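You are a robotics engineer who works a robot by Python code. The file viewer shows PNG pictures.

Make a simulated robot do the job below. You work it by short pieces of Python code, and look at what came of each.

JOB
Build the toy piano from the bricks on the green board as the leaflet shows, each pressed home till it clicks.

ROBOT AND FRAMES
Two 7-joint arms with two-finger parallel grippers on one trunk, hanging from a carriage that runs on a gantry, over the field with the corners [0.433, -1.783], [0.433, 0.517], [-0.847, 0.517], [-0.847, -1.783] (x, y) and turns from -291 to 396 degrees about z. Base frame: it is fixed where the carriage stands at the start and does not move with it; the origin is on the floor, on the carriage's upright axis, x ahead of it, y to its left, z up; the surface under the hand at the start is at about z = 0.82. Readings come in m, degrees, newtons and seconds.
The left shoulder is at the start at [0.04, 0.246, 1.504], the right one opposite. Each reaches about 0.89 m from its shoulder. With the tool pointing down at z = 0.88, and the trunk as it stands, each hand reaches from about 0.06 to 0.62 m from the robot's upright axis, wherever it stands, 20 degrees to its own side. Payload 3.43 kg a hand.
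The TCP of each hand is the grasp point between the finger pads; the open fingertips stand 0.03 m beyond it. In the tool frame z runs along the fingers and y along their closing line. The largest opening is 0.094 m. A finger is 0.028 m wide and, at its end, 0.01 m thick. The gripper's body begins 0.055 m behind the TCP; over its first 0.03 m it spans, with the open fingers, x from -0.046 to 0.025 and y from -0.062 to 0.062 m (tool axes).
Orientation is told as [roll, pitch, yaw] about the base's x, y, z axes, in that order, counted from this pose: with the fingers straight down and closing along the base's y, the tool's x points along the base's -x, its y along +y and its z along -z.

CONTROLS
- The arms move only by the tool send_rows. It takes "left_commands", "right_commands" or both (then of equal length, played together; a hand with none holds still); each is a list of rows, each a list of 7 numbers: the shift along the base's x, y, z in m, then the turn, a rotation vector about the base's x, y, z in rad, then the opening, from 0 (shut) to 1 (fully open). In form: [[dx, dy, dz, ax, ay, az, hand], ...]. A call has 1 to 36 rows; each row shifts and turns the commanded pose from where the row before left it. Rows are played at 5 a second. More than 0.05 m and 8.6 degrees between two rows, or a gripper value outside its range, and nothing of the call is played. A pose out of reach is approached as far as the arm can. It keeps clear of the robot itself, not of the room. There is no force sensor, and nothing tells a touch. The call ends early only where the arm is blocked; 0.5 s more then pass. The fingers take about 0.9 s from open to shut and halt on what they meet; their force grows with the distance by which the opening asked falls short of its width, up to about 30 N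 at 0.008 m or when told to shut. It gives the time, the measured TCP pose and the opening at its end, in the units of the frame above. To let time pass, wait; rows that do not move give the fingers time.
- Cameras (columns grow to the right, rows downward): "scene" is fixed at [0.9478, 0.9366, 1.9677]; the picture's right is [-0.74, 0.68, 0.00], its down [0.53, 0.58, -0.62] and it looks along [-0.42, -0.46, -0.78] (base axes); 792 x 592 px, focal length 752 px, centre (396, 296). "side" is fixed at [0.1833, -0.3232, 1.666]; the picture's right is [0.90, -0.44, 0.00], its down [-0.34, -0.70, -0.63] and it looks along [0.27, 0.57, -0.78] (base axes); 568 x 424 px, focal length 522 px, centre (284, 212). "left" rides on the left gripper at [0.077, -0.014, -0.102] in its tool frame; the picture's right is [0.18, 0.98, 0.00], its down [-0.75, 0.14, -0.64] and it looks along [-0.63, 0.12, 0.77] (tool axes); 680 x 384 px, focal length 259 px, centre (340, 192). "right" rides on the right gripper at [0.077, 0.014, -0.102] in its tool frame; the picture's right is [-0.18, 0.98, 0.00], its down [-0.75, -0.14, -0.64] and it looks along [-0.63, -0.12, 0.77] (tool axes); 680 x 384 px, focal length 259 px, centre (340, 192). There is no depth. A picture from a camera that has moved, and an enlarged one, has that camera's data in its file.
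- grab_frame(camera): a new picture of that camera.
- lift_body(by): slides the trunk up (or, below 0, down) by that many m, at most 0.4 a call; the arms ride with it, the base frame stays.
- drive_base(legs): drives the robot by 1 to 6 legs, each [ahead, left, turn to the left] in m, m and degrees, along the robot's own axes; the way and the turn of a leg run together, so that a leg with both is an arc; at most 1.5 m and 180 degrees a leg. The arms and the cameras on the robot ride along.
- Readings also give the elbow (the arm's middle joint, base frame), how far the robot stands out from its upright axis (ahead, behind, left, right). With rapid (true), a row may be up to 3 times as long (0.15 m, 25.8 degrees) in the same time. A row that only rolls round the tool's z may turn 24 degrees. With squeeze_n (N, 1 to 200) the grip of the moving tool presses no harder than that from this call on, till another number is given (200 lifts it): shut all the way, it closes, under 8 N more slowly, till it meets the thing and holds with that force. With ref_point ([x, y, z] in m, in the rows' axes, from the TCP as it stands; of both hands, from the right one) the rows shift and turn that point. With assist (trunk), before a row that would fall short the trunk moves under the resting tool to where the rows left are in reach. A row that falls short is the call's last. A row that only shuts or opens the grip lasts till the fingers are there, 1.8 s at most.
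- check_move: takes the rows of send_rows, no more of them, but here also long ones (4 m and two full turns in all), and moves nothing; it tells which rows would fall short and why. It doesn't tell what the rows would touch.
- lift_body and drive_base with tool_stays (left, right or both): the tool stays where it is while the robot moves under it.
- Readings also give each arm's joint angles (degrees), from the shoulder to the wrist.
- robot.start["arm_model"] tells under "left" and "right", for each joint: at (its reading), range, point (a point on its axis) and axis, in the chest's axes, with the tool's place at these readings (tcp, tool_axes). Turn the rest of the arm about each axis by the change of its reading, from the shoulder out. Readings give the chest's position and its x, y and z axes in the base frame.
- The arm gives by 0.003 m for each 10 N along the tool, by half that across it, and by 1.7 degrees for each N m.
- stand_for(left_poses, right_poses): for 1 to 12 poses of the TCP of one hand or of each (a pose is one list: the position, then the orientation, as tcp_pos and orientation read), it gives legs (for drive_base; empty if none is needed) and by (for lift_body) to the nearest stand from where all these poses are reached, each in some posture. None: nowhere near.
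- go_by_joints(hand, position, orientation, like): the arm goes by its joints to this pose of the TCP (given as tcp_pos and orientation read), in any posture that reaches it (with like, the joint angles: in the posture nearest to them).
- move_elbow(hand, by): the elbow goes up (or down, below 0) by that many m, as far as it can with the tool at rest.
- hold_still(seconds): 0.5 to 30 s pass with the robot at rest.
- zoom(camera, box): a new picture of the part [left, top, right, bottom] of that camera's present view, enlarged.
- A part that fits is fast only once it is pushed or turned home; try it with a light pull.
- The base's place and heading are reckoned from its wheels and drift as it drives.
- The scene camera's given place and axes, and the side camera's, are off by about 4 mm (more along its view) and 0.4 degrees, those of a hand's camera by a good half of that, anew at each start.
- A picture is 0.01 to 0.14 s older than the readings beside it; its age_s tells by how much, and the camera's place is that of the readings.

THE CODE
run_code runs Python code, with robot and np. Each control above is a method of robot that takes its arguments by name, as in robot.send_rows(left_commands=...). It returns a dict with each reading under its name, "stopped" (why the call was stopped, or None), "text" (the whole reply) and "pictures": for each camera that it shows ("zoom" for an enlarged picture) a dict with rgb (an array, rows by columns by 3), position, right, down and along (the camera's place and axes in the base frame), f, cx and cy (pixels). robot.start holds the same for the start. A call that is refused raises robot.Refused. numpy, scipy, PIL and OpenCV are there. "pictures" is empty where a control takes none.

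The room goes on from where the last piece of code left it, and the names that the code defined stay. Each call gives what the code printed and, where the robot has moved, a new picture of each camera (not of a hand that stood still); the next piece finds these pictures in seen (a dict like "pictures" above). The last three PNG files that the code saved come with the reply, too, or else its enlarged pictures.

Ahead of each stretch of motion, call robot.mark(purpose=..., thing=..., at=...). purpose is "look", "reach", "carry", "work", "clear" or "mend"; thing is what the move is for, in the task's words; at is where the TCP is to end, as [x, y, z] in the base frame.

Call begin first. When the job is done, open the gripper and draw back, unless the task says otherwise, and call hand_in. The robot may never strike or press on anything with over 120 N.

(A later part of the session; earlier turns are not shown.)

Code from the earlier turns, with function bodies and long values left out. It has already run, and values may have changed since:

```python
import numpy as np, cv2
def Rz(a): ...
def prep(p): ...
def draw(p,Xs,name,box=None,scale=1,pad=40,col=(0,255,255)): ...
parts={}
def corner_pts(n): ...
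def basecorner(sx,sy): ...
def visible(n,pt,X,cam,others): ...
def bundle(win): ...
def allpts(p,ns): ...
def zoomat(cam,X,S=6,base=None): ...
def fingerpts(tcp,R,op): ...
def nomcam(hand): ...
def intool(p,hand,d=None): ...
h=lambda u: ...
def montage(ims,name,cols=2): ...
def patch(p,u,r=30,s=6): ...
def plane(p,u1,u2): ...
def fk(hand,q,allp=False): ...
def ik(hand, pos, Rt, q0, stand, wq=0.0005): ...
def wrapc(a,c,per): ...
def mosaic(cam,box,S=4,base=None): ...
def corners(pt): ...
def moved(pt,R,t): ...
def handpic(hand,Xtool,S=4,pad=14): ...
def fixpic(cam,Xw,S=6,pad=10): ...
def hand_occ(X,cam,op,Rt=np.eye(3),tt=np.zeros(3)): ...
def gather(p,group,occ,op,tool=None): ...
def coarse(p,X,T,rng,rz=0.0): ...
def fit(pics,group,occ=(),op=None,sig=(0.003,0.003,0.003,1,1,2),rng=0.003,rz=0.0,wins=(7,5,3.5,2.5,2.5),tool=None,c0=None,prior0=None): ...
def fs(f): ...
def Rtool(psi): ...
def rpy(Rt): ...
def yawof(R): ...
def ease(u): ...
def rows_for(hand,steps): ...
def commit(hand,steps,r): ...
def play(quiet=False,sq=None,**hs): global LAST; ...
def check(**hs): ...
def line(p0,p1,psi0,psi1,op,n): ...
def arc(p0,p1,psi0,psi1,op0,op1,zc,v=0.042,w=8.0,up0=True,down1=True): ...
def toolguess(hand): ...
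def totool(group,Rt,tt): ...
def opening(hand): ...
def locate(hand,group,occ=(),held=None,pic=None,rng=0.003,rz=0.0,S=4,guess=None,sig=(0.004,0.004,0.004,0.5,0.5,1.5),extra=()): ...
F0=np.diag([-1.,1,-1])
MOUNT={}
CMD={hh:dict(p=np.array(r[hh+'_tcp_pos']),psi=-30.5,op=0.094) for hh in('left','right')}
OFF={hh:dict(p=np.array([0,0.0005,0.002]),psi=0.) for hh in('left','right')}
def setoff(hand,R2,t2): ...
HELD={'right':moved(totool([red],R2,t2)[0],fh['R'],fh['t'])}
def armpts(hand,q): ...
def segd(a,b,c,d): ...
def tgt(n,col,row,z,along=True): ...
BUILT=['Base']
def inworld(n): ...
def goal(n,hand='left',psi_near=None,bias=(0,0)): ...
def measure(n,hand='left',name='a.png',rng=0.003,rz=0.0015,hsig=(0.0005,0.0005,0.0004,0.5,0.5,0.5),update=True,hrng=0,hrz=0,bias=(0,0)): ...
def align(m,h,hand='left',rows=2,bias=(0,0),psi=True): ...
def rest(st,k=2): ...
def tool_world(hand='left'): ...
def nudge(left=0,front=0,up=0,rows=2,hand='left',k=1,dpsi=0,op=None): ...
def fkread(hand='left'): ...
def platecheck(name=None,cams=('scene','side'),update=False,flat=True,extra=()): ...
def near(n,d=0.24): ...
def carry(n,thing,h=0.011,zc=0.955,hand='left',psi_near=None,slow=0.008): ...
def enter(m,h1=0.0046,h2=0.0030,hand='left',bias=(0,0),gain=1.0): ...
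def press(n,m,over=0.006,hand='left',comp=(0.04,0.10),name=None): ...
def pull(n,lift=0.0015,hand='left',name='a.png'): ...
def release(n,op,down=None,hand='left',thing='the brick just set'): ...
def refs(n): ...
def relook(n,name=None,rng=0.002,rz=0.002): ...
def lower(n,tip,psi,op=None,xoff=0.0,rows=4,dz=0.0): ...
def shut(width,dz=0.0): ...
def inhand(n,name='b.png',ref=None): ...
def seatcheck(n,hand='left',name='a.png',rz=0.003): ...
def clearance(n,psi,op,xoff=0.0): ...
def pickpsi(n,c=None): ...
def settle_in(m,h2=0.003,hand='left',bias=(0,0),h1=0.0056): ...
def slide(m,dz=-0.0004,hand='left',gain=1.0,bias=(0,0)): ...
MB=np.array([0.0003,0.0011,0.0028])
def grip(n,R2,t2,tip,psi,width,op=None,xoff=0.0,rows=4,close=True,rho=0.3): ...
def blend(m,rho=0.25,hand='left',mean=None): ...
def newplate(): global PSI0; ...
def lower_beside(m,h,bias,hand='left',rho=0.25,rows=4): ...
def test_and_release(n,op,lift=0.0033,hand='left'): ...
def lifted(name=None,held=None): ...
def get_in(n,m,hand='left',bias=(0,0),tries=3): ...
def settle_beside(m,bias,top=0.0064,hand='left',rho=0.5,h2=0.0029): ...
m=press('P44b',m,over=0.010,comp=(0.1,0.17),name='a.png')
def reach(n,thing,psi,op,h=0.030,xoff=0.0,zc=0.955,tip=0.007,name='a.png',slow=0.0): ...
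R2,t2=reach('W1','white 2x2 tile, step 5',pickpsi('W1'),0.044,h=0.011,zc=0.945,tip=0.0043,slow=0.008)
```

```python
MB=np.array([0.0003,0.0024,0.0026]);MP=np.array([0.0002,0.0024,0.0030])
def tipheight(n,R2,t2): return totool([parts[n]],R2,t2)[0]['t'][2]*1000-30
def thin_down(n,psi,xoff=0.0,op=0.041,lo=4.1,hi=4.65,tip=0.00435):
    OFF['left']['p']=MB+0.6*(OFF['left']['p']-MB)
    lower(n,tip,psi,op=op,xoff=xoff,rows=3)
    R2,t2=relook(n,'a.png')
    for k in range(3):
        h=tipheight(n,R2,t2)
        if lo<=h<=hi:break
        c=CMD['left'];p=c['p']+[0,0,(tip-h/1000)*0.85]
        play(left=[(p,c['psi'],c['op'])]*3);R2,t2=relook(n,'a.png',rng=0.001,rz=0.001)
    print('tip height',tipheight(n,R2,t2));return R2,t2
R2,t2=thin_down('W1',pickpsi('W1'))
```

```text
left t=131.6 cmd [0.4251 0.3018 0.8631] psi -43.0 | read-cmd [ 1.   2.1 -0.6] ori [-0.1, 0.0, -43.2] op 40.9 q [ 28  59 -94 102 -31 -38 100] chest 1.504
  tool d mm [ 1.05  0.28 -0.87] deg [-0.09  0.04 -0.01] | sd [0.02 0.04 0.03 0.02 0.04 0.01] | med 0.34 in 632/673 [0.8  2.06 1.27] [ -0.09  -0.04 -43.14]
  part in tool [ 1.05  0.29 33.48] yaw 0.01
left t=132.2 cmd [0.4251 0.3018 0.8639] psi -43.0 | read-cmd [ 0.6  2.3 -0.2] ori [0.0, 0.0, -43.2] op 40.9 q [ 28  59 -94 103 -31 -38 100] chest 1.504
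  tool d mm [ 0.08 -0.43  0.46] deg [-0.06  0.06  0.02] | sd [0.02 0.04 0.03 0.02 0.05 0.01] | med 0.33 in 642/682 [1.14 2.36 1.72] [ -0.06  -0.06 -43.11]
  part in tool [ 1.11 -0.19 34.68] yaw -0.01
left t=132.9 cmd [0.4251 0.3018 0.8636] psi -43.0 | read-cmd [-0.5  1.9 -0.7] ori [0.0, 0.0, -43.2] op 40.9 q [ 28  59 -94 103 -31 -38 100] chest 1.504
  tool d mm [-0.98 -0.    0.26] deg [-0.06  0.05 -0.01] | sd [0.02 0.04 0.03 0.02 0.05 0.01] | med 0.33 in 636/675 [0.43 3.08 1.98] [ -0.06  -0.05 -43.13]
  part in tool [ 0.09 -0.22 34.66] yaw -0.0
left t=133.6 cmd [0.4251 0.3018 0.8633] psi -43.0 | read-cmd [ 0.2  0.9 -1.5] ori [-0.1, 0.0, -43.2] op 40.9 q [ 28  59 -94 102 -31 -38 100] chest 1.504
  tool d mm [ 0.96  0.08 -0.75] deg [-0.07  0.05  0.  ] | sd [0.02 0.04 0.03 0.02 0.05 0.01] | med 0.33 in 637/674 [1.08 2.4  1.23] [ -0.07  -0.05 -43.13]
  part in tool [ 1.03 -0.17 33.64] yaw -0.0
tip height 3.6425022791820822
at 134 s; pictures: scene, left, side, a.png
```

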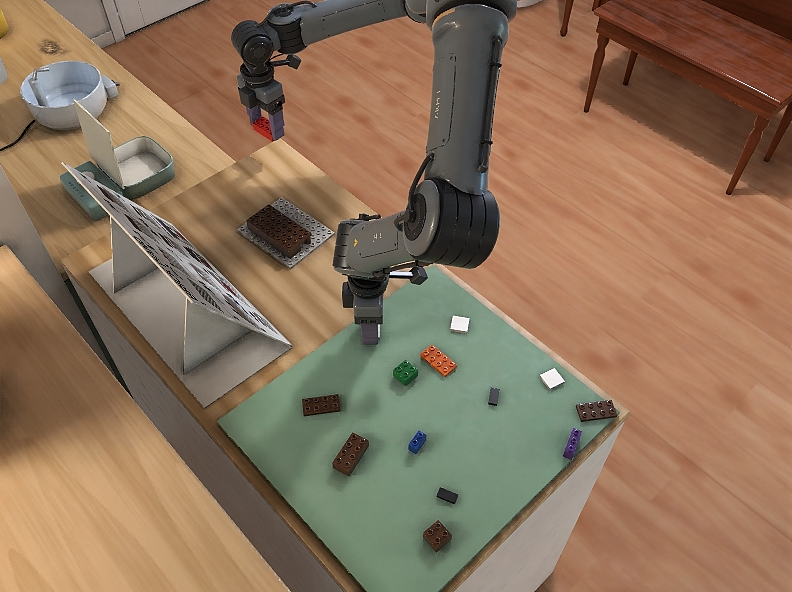

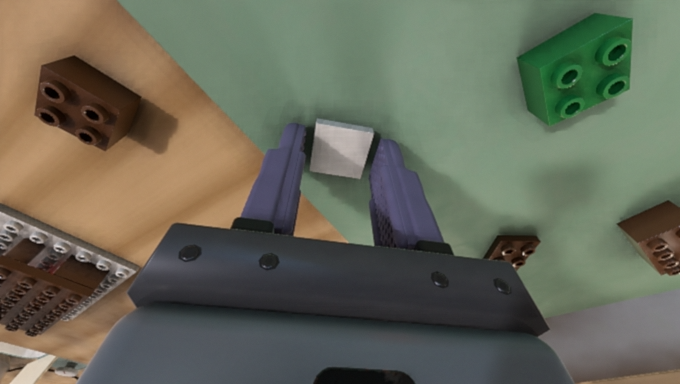

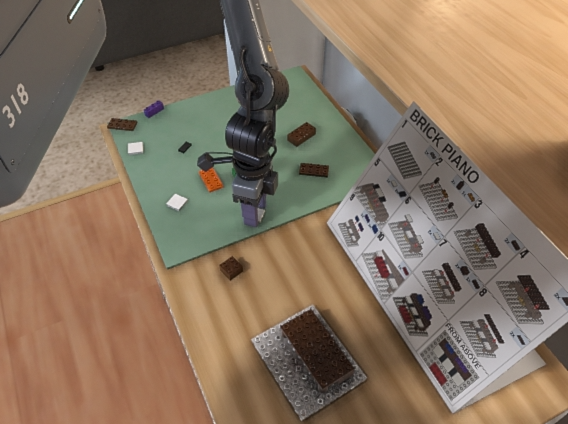

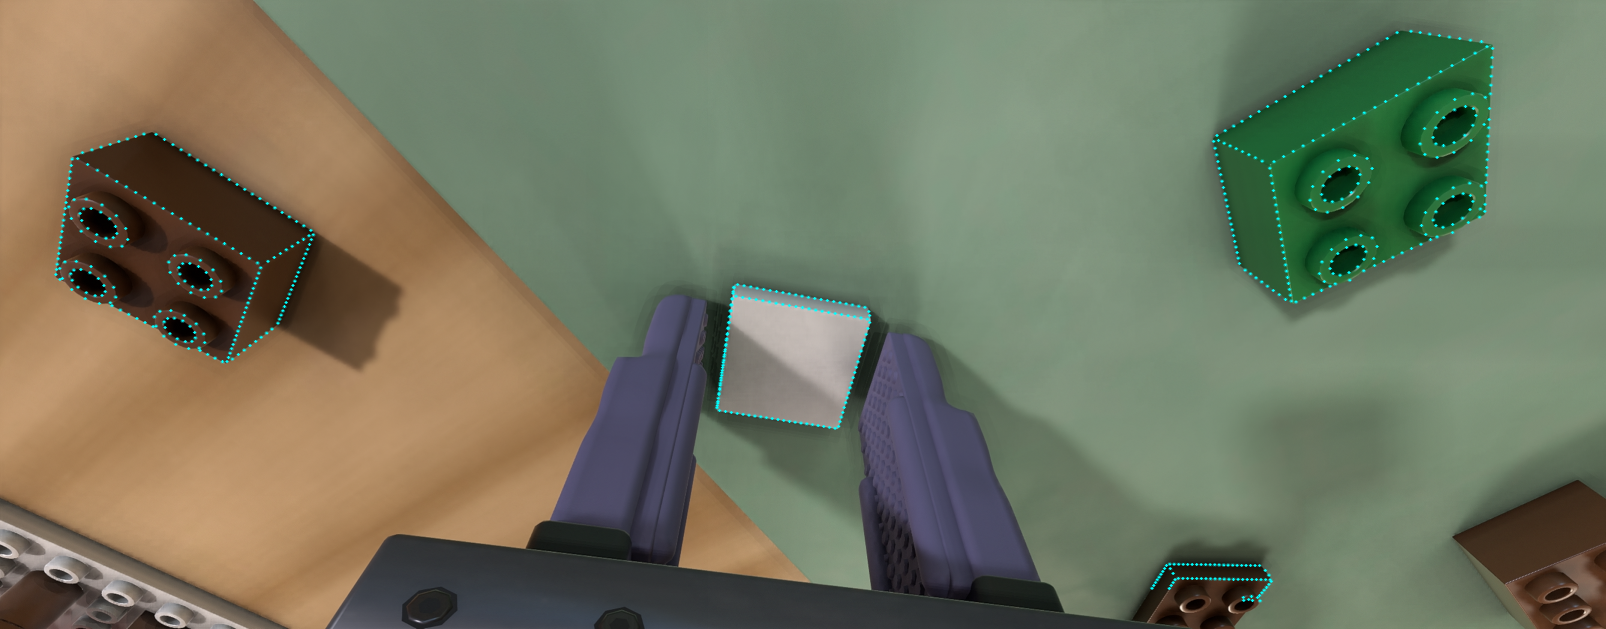

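```python
c=CMD['left'];p=c['p']+[0,0,0.0004]
play(left=[(p,c['psi'],c['op'])]*2+[(p,c['psi'],0.0206)])
pic=inhand('W1')
```

```text
left t=134.8 cmd [0.4251 0.3018 0.8637] psi -43.0 | read-cmd [2.  2.5 0.2] ori [0.0, 0.0, -43.2] op 30.5 q [ 28  59 -94 103 -31 -38 100] chest 1.504
  tool d mm [0.17 0.05 0.65] deg [-0.04  0.06  0.01] | sd [0.02 0.07 0.03 0.04 0.06 0.02] | med 0.32 in 511/550 [1.17 2.28 1.88] [ -0.04  -0.06 -43.11]
  part d mm [ 0.04 -0.19 -0.1 ] deg [-0.05 -0.46 -0.03] | sd [0.17 0.11 0.26 0.71 0.42 0.36] | med 0.17 in 90/91
  in hand [ 1.22 -0.35 34.59] [-0.4  -0.1  90.02]
at 135 s; pictures: scene, left, side, b.png
```

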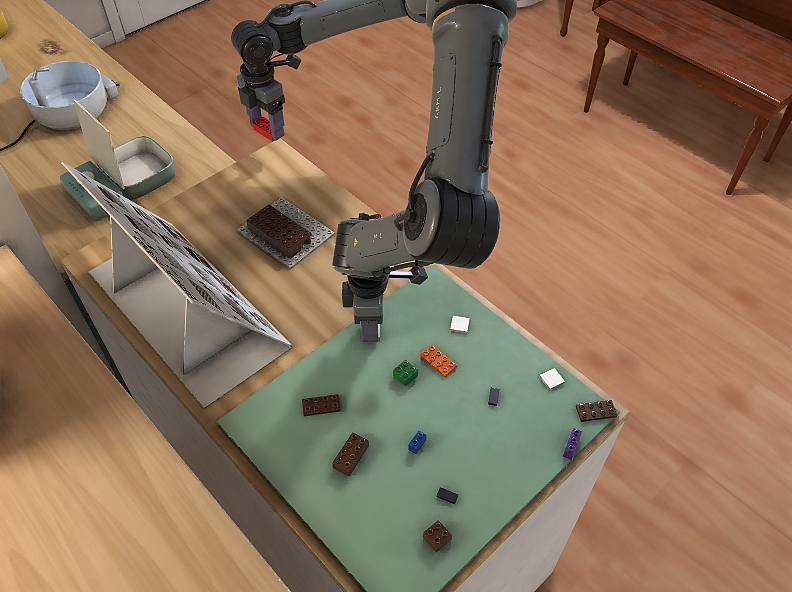

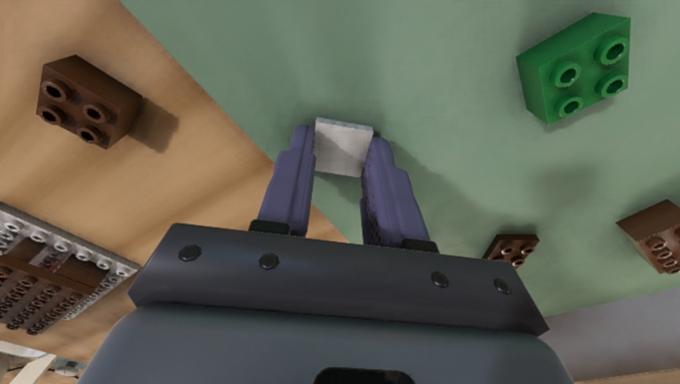

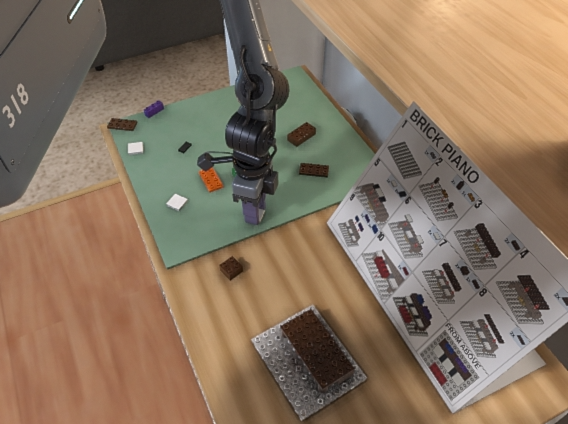

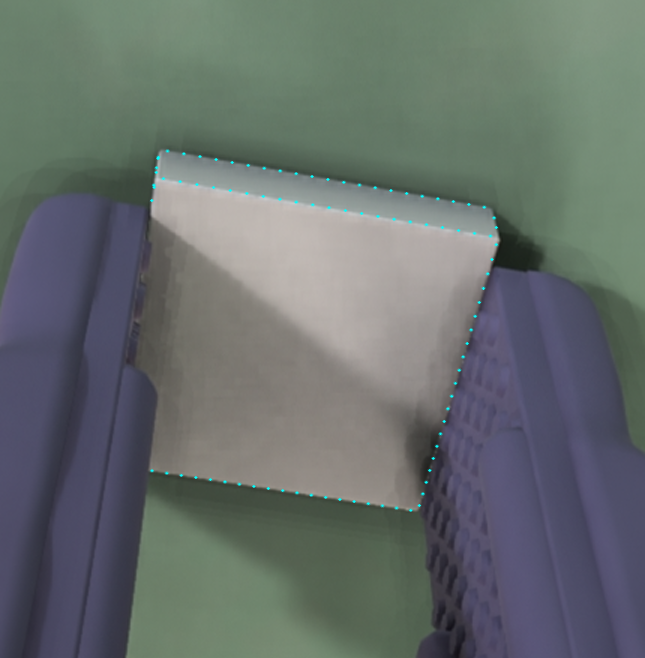

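```python
def liftcheck(n,thing,h=0.005):
    c=CMD['left'];robot.mark(purpose='carry',thing=thing,at=list(map(float,goal(n)[1])))
    play(left=line(c['p'],c['p']+[0,0,h],c['psi'],c['psi'],c['op'],2))
    H=HELD['left'];pic=handpic('left',corners(H))
    fh=fit(pic,[H],op=opening('left'),rng=0.002,rz=0.004,sig=(0.002,0.002,0.002,1,1,1));print('  part',fs(fh));draw(pic,fh['X'][0],'b.png',pad=80,scale=1.5)
    if np.abs(fh['x'][:3]).max()>0.0007: raise RuntimeError('slipped')
liftcheck('W1','white 2x2 tile, step 5')
OFFP=dict(p=MP.copy(),psi=-0.15)
carry('W1','white 2x2 tile, step 5',h=0.009,zc=0.945)
m=measure('W1',update=False,rz=0.003)
```

```text
left t=135.5 cmd [0.4251 0.3018 0.8687] psi -43.0 | read-cmd [ 0.8  1.4 -0.5] ori [0.0, 0.0, -43.2] op 30.5 q [ 28  59 -94 104 -32 -39 101] chest 1.504
  part d mm [ 0.2  -0.05 -0.28] deg [0.08 0.12 0.03] | sd [0.3  0.13 0.5  0.69 0.49 0.35] | med 0.08 in 91/91
left t=139.0 cmd [ 0.3814 -0.0159  0.8945] psi -84.1 | read-cmd [-0.5  2.  -0.2] ori [0.1, 0.0, -84.1] op 30.5 q [ 45  10 -94  77 -64 -40  95] chest 1.502
  fk-cmd [-1.2  2.2 -0.9]
  tool d mm [-0.24  0.8  -1.07] deg [0.1  0.13 0.14] | sd [0.03 0.04 0.05 0.05 0.05 0.02] | med 0.39 in 1232/1403 off [-0.68  2.61  1.93] [  0.1   -0.13 -84.07]
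  part d mm [ 0.16 -0.02 -0.18] deg [ 0.01 -0.05 -0.  ] | sd [0.18 0.1  0.29 0.44 0.35 0.28] | med 0.32 in 87/91 in hand [ 1.38 -0.36 34.4 ]
  ERR part-seat mm (left,front,up) [0.39 0.81 8.11] deg [ 0.25 -0.56  0.14]
at 139 s; pictures: scene, left, side, b.png, a.png
```

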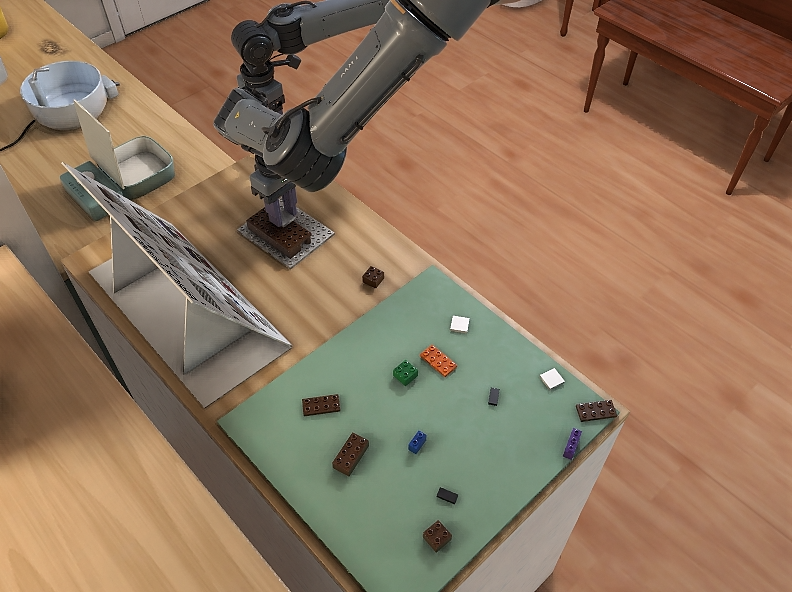

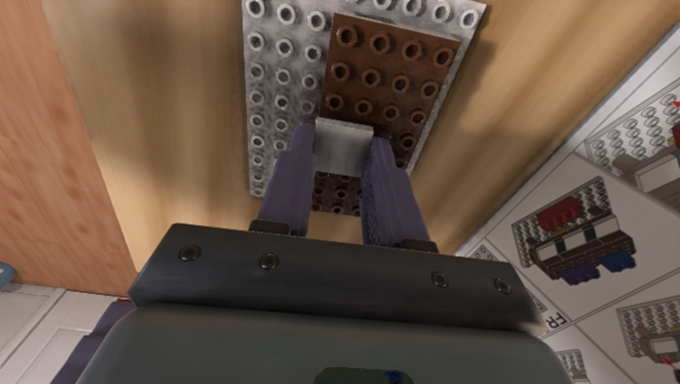

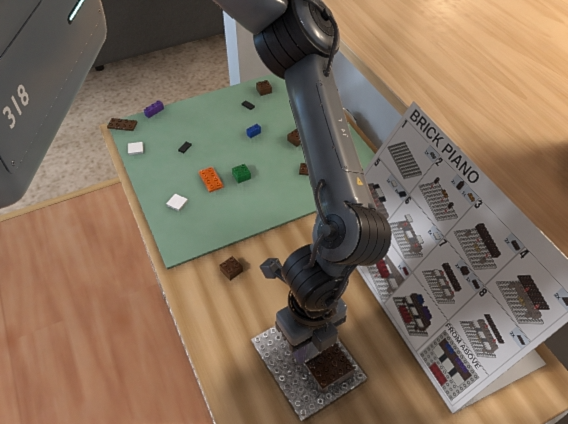

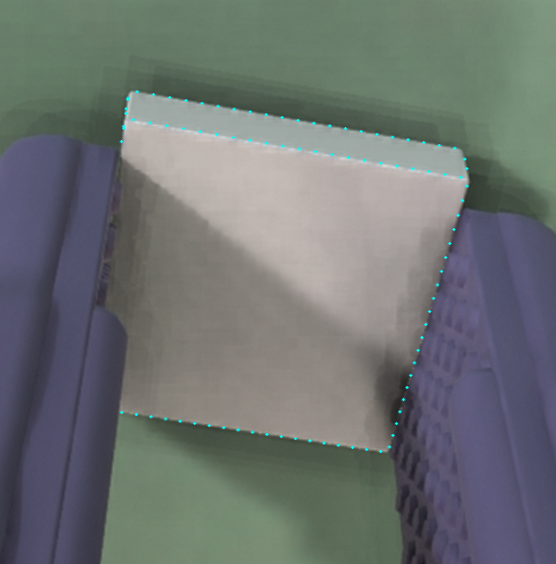

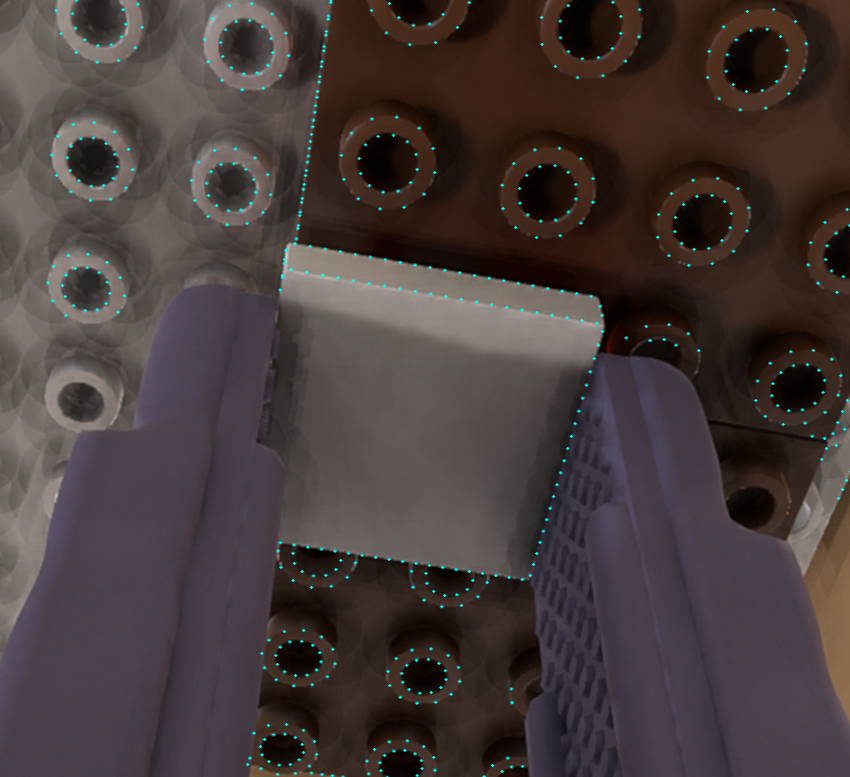

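```python
TS=(0.0005,0.0003,0.00008,0.15,0.15,0.3)
def level_held(z):
    H=HELD['left'];ray_=H['t']-[0,0,0.006]-MOUNT['left']['position']
    H['t']=H['t']+ray_*(z-H['t'][2])/ray_[2];H['R']=F0@Rz(np.radians(yawof(F0@H['R'])))
level_held(0.03469)
_measure=measure
def measure(n,hand='left',**k):
    if not HELD[hand]['studs'] and 'hsig' not in k:k['hsig']=TS
    return _measure(n,hand,**k)
m=measure('W1',rng=0,update=True)
robot.mark(purpose='work',thing='press the white tile home',at=list(map(float,goal('W1')[1])))
m=get_in('W1',m)
m=press('W1',m,over=0.005,comp=(0.1,0.17),name='a.png')
print('tip above seat',(m['t'][2]-0.03-inworld('W1')['t'][2])*1000)
```

```text
tool d mm [ 0.06 -0.06  0.  ] deg [ 0.1   0.14 -0.  ] | sd [0.03 0.03 0.05 0.05 0.05 0.02] | med 0.38 in 1231/1403 off [-0.67  2.62  1.93] [  0.1   -0.14 -84.08]
  part d mm [ 0.17  0.01 -0.01] deg [-0.   -0.02 -0.  ] | sd [0.08 0.08 0.08 0.15 0.15 0.22] | med 0.48 in 77/91 in hand [ 1.33 -0.32 34.68]
  ERR part-seat mm (left,front,up) [0.34 0.76 7.84] deg [ 0.12 -0.15  0.14]
left t=140.3 cmd [ 0.3817 -0.0161  0.8892] psi -84.2 | read-cmd [-0.4  1.5  0.8] ori [0.1, 0.1, -84.2] op 30.5 q [ 44  10 -94  76 -63 -40  94] chest 1.502
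  tool d mm [ 0.17 -0.4   0.49] deg [0.12 0.09 0.09] | sd [0.02 0.03 0.05 0.05 0.05 0.02] | med 0.38 in 1232/1404 off [-0.32  2.54  2.43] [  0.11  -0.09 -84.13]
  part d mm [-0.01 -0.07 -0.01] deg [-0.   -0.02  0.05] | sd [0.08 0.08 0.08 0.15 0.15 0.22] | med 0.50 in 75/91 in hand [ 1.32 -0.39 34.67]
  ERR part-seat mm (left,front,up) [0.06 0.15 2.97] deg [ 0.13 -0.12  0.04]
left t=141.4 cmd [ 0.3808 -0.0157  0.8812] psi -84.2 | read-cmd [ 0.2 -0.6  5.5] ori [0.3, -0.1, -84.2] op 30.5 q [ 44  10 -95  75 -62 -40  93] chest 1.502
  tool d mm [ 1.65 -0.05 -0.32] deg [ 0.22  0.23 -0.02] | sd [0.02 0.03 0.05 0.04 0.05 0.02] | med 0.38 in 1202/1373 off [0.66 0.6  7.11] [  0.22  -0.23 -84.15]
  part d mm [ 0.1  -0.03  1.74] deg [-0.05 -0.14  0.01] | sd [0.26 0.17 0.43 0.45 0.42 0.27] | med 0.23 in 31/47 in hand [ 1.43 -0.36 36.42]
  ERR part-seat mm (left,front,up) [-1.45  0.1  -2.07] deg [ 0.32 -0.36  0.05]
tip above seat 4.352536462998713
at 141 s; pictures: scene, left, side, a.png
```

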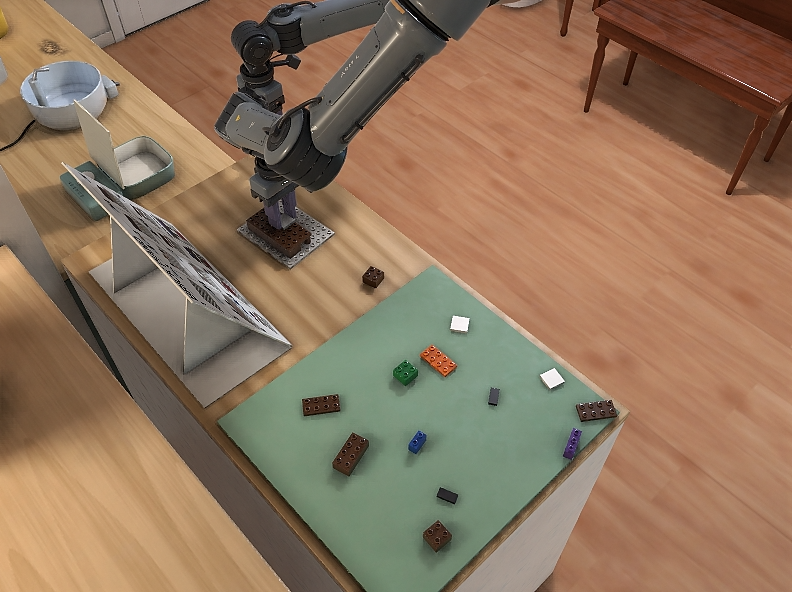

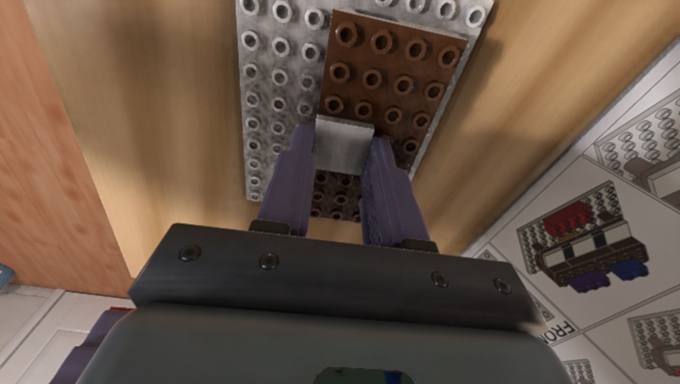

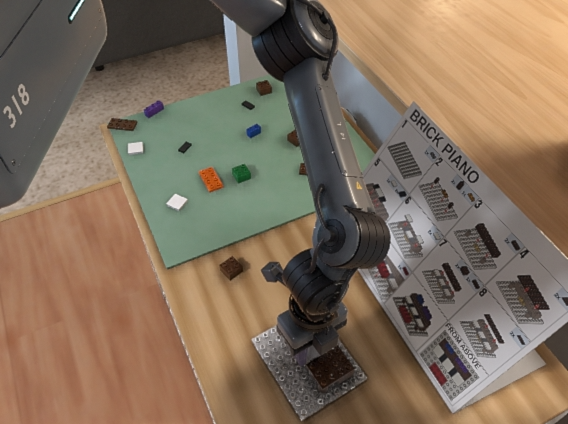

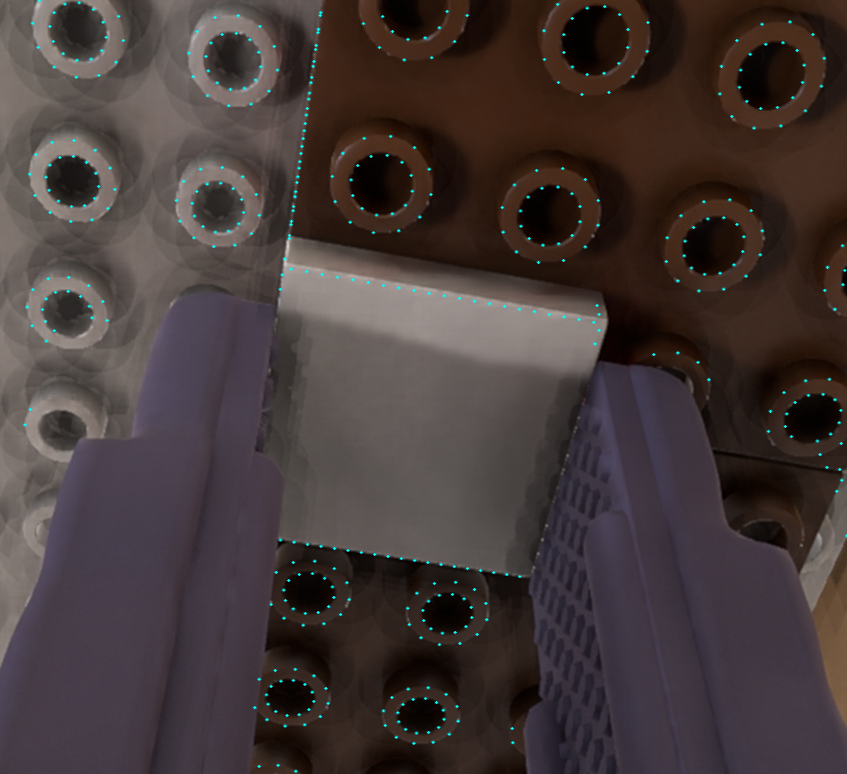

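```python
R2,t2,fh=seatcheck('W1')
def audit(names=None,cams=('scene','side'),hand=None,extra=(),pics=None):
    """height and tilt of each built part against its place, the plate's pose fitted first"""
    allp=BUILT+[k for k in extra if k not in BUILT]
    grp={k:inworld(k) for k in allp};X=np.vstack([corners(q) for q in grp.values()])
    ps=pics or [fixpic(c,X) for c in cams];kw=dict(op=opening('left'),tool=toolguess('left'))
    f=fit(ps,[grp['Base']],occ=[q for k,q in grp.items() if k!='Base'],rng=0.003,sig=(0.003,0.003,0.0005,0.2,0.2,2),c0=parts['Base']['t'],**kw)
    print('  base',fs(f));grp={k:moved(q,f['R'],f['t']) for k,q in grp.items()}
    for k in names or allp[1:]:
        try:
            g=fit(ps,[grp[k]],occ=[q for j,q in grp.items() if j!=k],rng=0,sig=(0.0002,0.0002,0.002,1,1,0.2),wins=(4,3,2.5,2.5),**kw)
            print('  %-5s'%k,fs(g))
        except Exception as e: print('  ',k,'not seen')
    return ps,grp
ps,grp=audit(['P44a','P44b','W1'],extra=['W1'])
montage([p['rgb'] for p in ps],'b.png')
```

```text
tool d mm [ 0.12 -0.12  0.  ] deg [0.22 0.23 0.  ] | sd [0.02 0.03 0.05 0.04 0.05 0.02] | med 0.39 in 1204/1371 [0.67 0.6  7.11] tip over seat 4.35
  part d mm [-0.   -0.04  0.07] deg [-0.34 -0.52  0.  ] | sd [0.08 0.07 0.18 0.61 0.36 0.1 ] | med 0.27 in 60/68  => height over seat -0.07
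  base d mm [ 0.24 -0.16 -0.06] deg [-0.03  0.01  0.01] | sd [0.03 0.04 0.05 0.06 0.06 0.03] | med 0.19 in 2028/2099
  P44a  d mm [-0.04 -0.04  0.17] deg [-0.18 -0.24  0.01] | sd [0.08 0.08 0.12 0.3  0.31 0.11] | med 0.22 in 597/629
  P44b  d mm [ 0.02 -0.01  0.19] deg [ 0.4  -0.57 -0.04] | sd [0.12 0.17 0.23 0.26 0.22 0.14] | med 0.14 in 505/539
  W1    d mm [ 0.   -0.   -0.04] deg [ 0.03 -0.21 -0.01] | sd [0.17 0.19 0.37 0.79 0.79 0.2 ] | med 0.07 in 54/54
at 141 s; pictures: a.png, b.png
```

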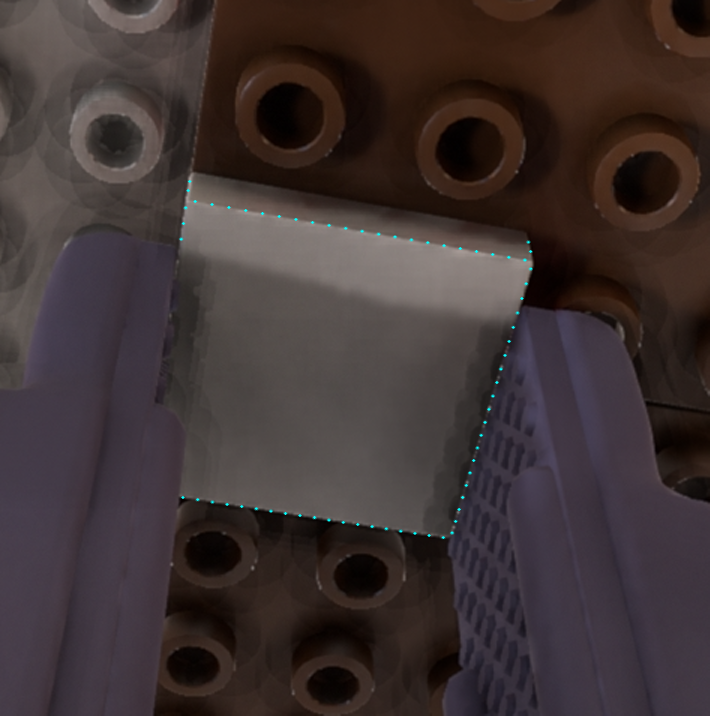

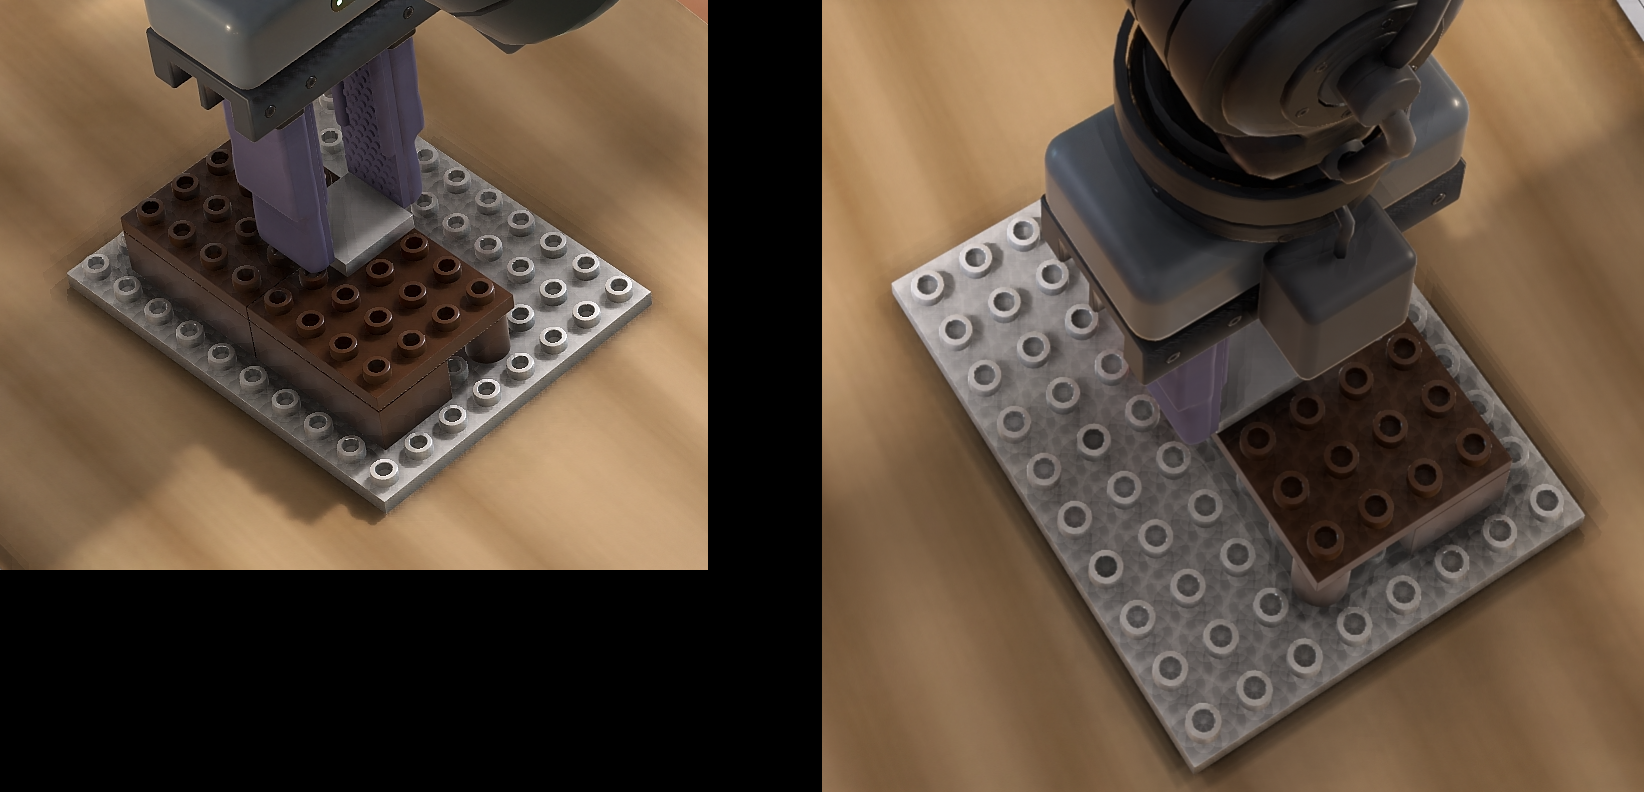

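```python
m=pull('W1',lift=0.003,name='a.png');f=lifted(held='W1')
R2,t2,fh=seatcheck('W1')
```

```text
left t=142.3 cmd [ 0.3817 -0.0161  0.8892] psi -84.2 | read-cmd [-1.3  2.9 -0.2] ori [0.2, 0.1, -84.0] op 30.5 q [ 44  10 -94  75 -63 -40  94] chest 1.502
  tool d mm [ 1.7  -0.06 -0.1 ] deg [0.5  0.07 0.  ] | sd [0.02 0.03 0.05 0.04 0.05 0.02] | med 0.38 in 1192/1363 off [-0.36  0.87 -0.67] [  0.5   -0.07 -84.14]
  part d mm [ 0.18 -0.14  0.  ] deg [ 0.01 -0.01 -0.  ] | sd [0.07 0.09 0.08 0.15 0.14 0.22] | med 0.28 in 84/88 in hand [ 3.06 -0.42 34.41]
  ERR part-seat mm (left,front,up) [0.15 0.15 0.16] deg [-0.3  -0.64  0.01]
  plate lifted by about 3.1 mm reading says [-1.3  2.9  2.8]
  plate d mm [-0.7   1.69  1.87] deg [-0.08  0.34  0.07] | sd [0.03 0.04 0.04 0.05 0.05 0.02] | med 0.28 in 3276/3518
  tool d mm [ 0.04 -0.26 -0.  ] deg [ 0.5   0.07 -0.  ] | sd [0.02 0.03 0.05 0.04 0.05 0.02] | med 0.39 in 1195/1363 [-0.36  0.87 -0.67] tip over seat 4.57
  part d mm [-0.   -0.03  0.05] deg [-0.33 -0.49  0.  ] | sd [0.08 0.07 0.18 0.61 0.37 0.1 ] | med 0.26 in 59/68  => height over seat -0.05
at 142 s; pictures: scene, side, a.png
```

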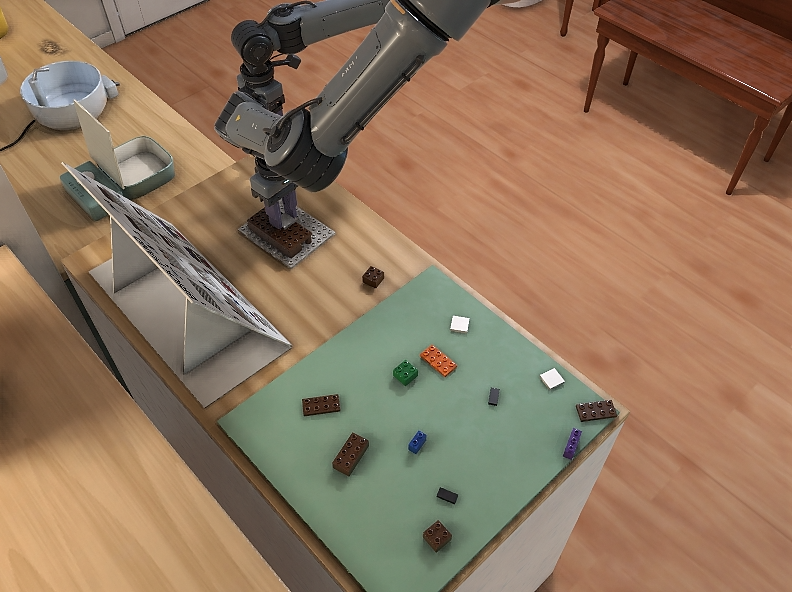

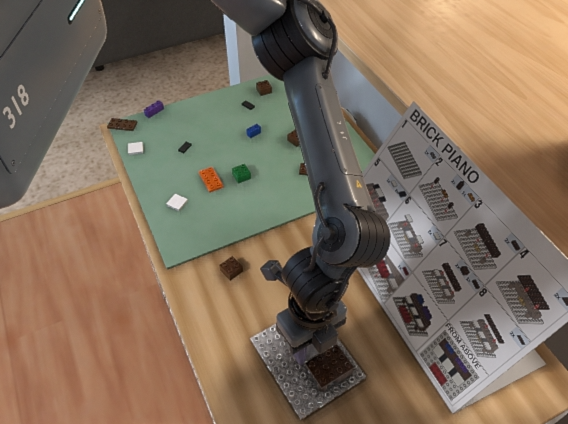

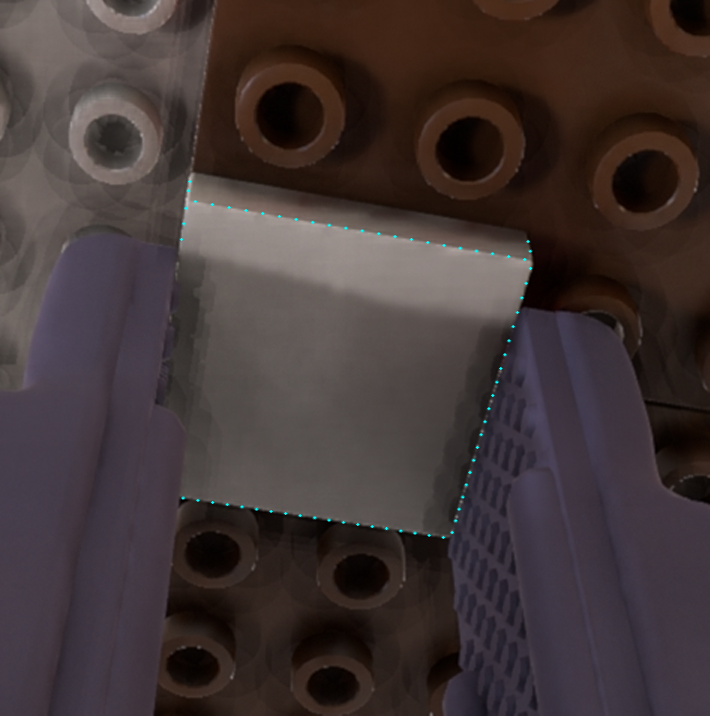

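```python
release('W1',0.038,down=0.0022)
print(clearance('K2',pickpsi('K2'),0.044,-0.007))
R2,t2=reach('K2','black 1x2 tile, step 5',pickpsi('K2'),0.044,h=0.010,xoff=-0.007,zc=0.955,tip=0.0043,slow=0.008)
ps,grp=audit(['P44a','P44b','W1','B24a','B24c'])
montage([p['rgb'] for p in ps],'b.png')
```

```text
{}
left t=148.1 cmd [0.3662 0.5465 0.8683] psi -55.0 | read-cmd [-1.1  2.2 -0.9] ori [-0.2, 0.1, -55.4] op 43.5 q [  25   78 -122   99    7  -20   69] chest 1.502
  plate d mm [-0.26  1.95  0.01] deg [ 0.   -0.    0.08] | sd [0.02 0.02 0.02 0.01 0.01 0.02] | med 0.24 in 5349/5589
  tool d mm [-0.48  0.26 -1.13] deg [-0.2  -0.12 -0.27] | sd [0.09 0.08 0.19 0.03 0.15 0.03] | med 0.24 in 252/263 [-0.07  2.65  1.48] [ -0.2    0.12 -55.45]
  part in tool [ 6.5   0.26 38.89] yaw 0.27
  base d mm [ 0.01  0.02 -0.02] deg [ 0.01 -0.01  0.  ] | sd [0.02 0.03 0.04 0.04 0.05 0.02] | med 0.21 in 2920/2995
  P44a  d mm [-0.02 -0.02  0.1 ] deg [-0.23 -0.31  0.01] | sd [0.05 0.05 0.07 0.19 0.18 0.08] | med 0.18 in 1019/1047
  P44b  d mm [ 0.02 -0.03  0.15] deg [ 0.32 -0.42 -0.06] | sd [0.04 0.05 0.06 0.18 0.16 0.08] | med 0.15 in 1037/1059
  W1    d mm [ 0.03 -0.01  0.02] deg [ 0.19 -0.3  -0.01] | sd [0.09 0.09 0.12 0.48 0.51 0.18] | med 0.22 in 240/242
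  B24a  d mm [-0.   -0.01 -0.  ] deg [0.11 0.08 0.02] | sd [0.17 0.18 2.   0.91 0.88 0.19] | med 0.34 in 24/24
  B24c  d mm [ 0.02 -0.01 -0.01] deg [ 0.01  0.09 -0.04] | sd [0.16 0.19 0.55 0.89 0.79 0.19] | med 0.11 in 56/64
at 148 s; pictures: scene, left, side, a.png, b.png
```

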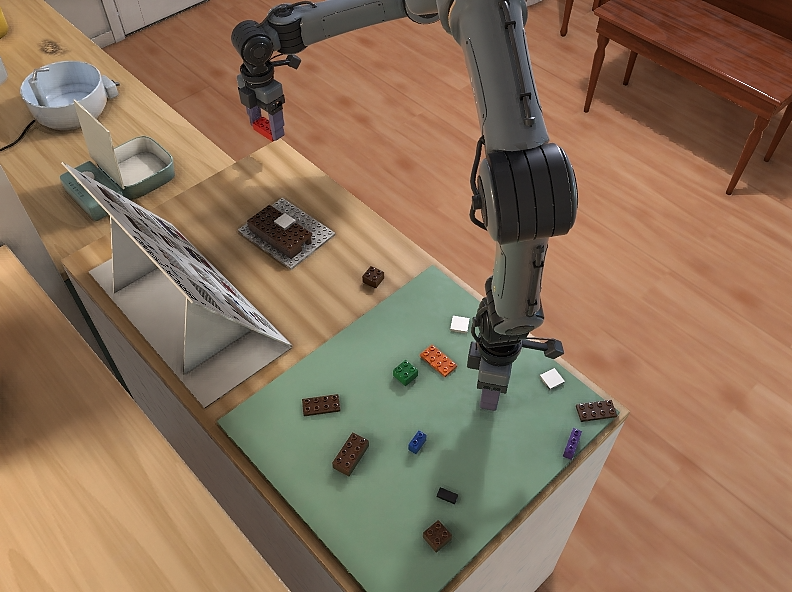

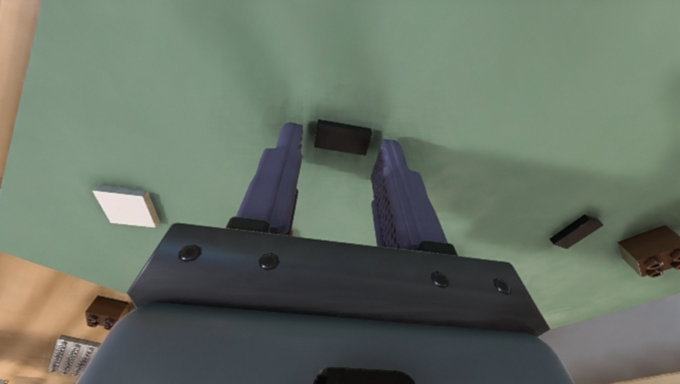

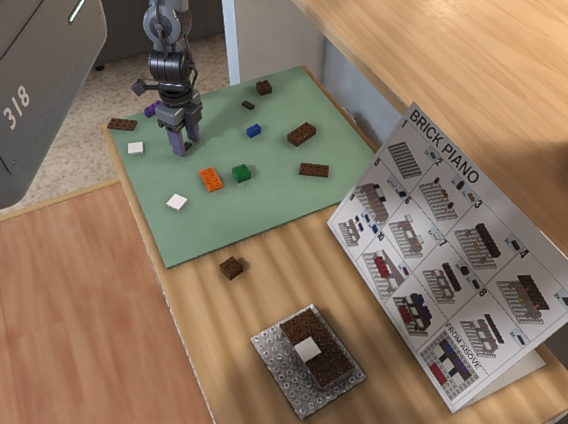

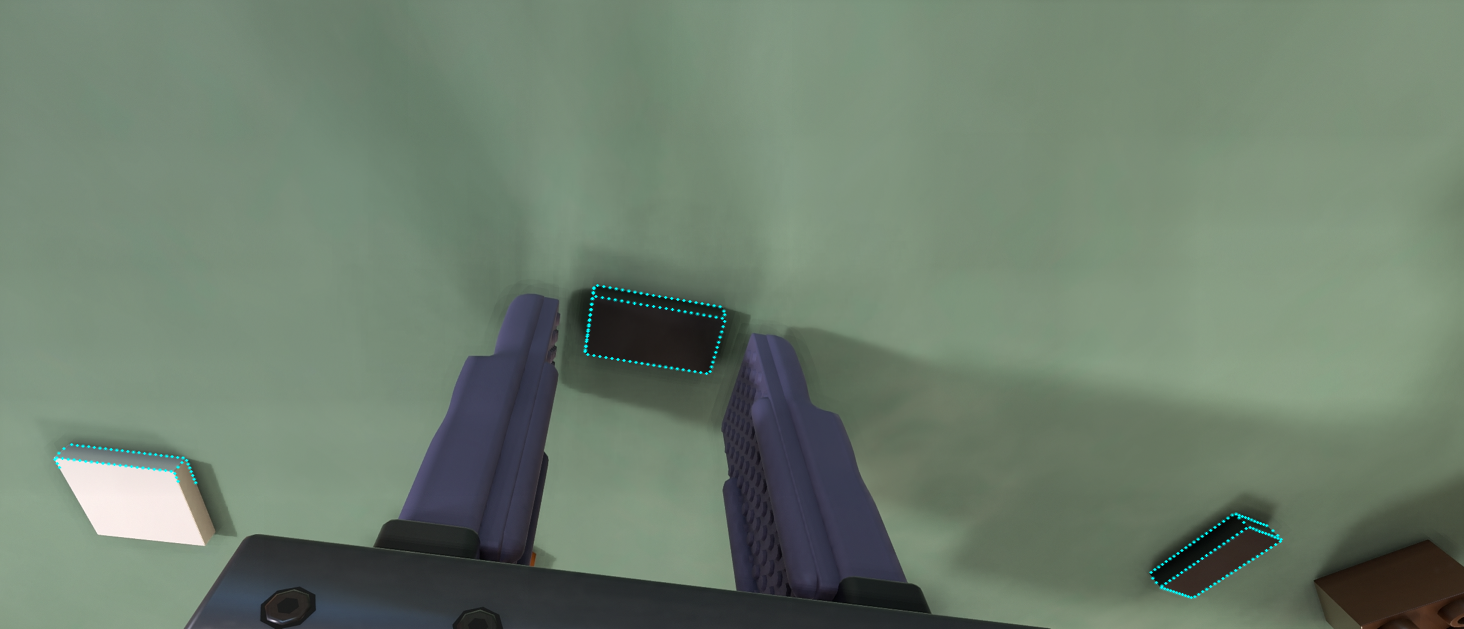

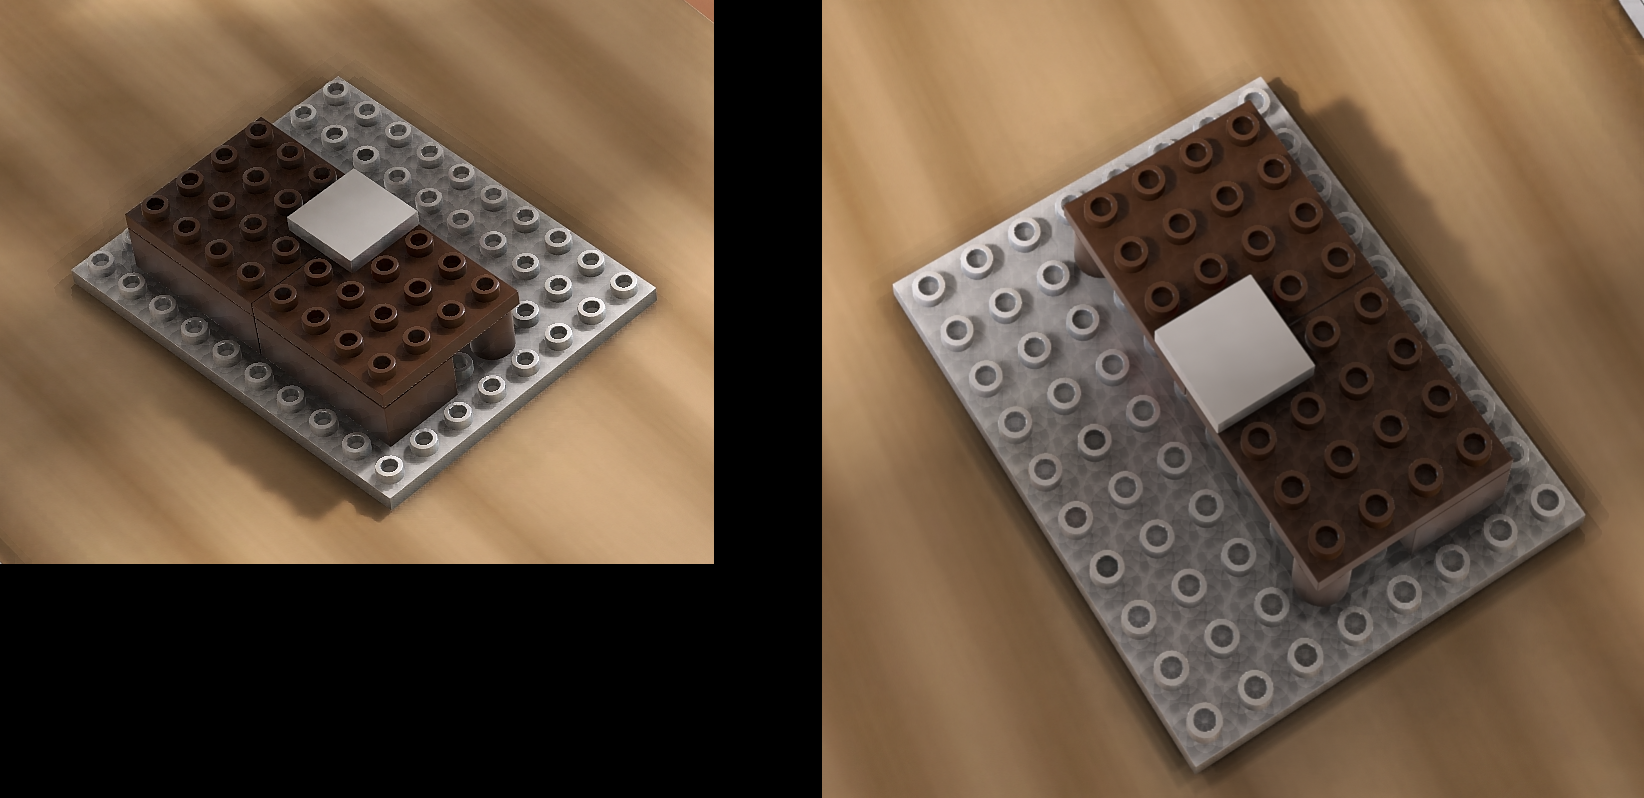

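```python
def thin_grip(n,psi,xoff=0.0,op=0.041,lo=4.0,hi=4.8,tip=0.0044,width=0.0316):
    OFF['left']['p']=MB+0.7*(OFF['left']['p']-MB)
    lower(n,tip,psi,op=op,xoff=xoff,rows=3)
    R2,t2=relook(n,None);h=tipheight(n,R2,t2);c=CMD['left']
    if not lo<=h<=hi:
        p=c['p']+[0,0,(tip-h/1000)*0.75]
        play(left=[(p,c['psi'],c['op'])]*2);R2,t2=relook(n,None,rng=0.001,rz=0.001);h=tipheight(n,R2,t2)
    if h>4.9: raise RuntimeError('too high to close')
    shut(width)
    pic=inhand(n);level_held(h/1000+0.03);print('  tip %.2f'%h,(HELD['left']['t']*1000).round(2))
    fh=fit(pic,[HELD['left']],op=opening('left'),rng=0,sig=TS);HELD['left']=moved(HELD['left'],fh['R'],fh['t']);print('  ',fs(fh),(HELD['left']['t']*1000).round(2),round(yawof(F0@HELD['left']['R']),2))
MB=np.array([0.0003,0.0024,0.0020])
thin_grip('K2',pickpsi('K2'),xoff=-0.0073)
```

```text
left t=149.5 cmd [0.3667 0.5461 0.8637] psi -54.8 | read-cmd [-0.2  1.1 -0.8] ori [-0.2, 0.1, -54.9] op 41.6 q [  24   77 -122   98    7  -19   70] chest 1.502
  tool d mm [-0.23  0.17 -0.43] deg [-0.18 -0.11  0.24] | sd [0.11 0.07 0.2  0.03 0.15 0.03] | med 0.22 in 240/257 [-0.12  2.67  1.21] [ -0.18   0.11 -54.94]
  part in tool [ 7.06  0.21 33.99] yaw -0.24
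left t=150.0 cmd [0.3667 0.5461 0.864 ] psi -54.8 | read-cmd [-0.1  1.2 -1. ] ori [-0.2, 0.1, -54.9] op 41.6 q [  24   77 -122   98    7  -19   70] chest 1.502
  tool d mm [-0.09 -0.02 -0.23] deg [-0.17 -0.12 -0.  ] | sd [0.11 0.07 0.2  0.03 0.15 0.03] | med 0.24 in 242/257 [-0.05  2.76  0.98] [ -0.17   0.12 -54.95]
  part in tool [ 7.03  0.1  34.07] yaw -0.24
left t=150.8 cmd [0.3667 0.5461 0.864 ] psi -54.8 | read-cmd [-0.2  1.2 -1. ] ori [-0.2, 0.1, -54.9] op 31.2 q [  24   77 -122   98    7  -19   70] chest 1.502
  tool d mm [-0.02  0.35 -0.13] deg [-0.1  -0.07  0.06] | sd [0.27 0.76 0.31 0.17 0.31 0.17] | med 0.16 in 151/154 [-0.29  2.57  0.85] [ -0.1    0.07 -54.88]
  part d mm [-0.07 -0.64  0.08] deg [ 0.04  0.2  -0.31] | sd [0.18 0.13 0.28 0.91 0.7  0.57] | med 0.41 in 75/78
  in hand [ 7.   -0.27 34.02] [ 0.13 -0.06 90.  ]
  tip 4.07 [ 6.97 -0.27 34.07]
   d mm [-0.01  0.    0.01] deg [-0.    0.01  0.01] | sd [0.07 0.11 0.08 0.15 0.15 0.24] | med 0.41 in 75/78 [ 6.96 -0.26 34.08] 89.99
at 151 s; pictures: scene, left, side, b.png
```

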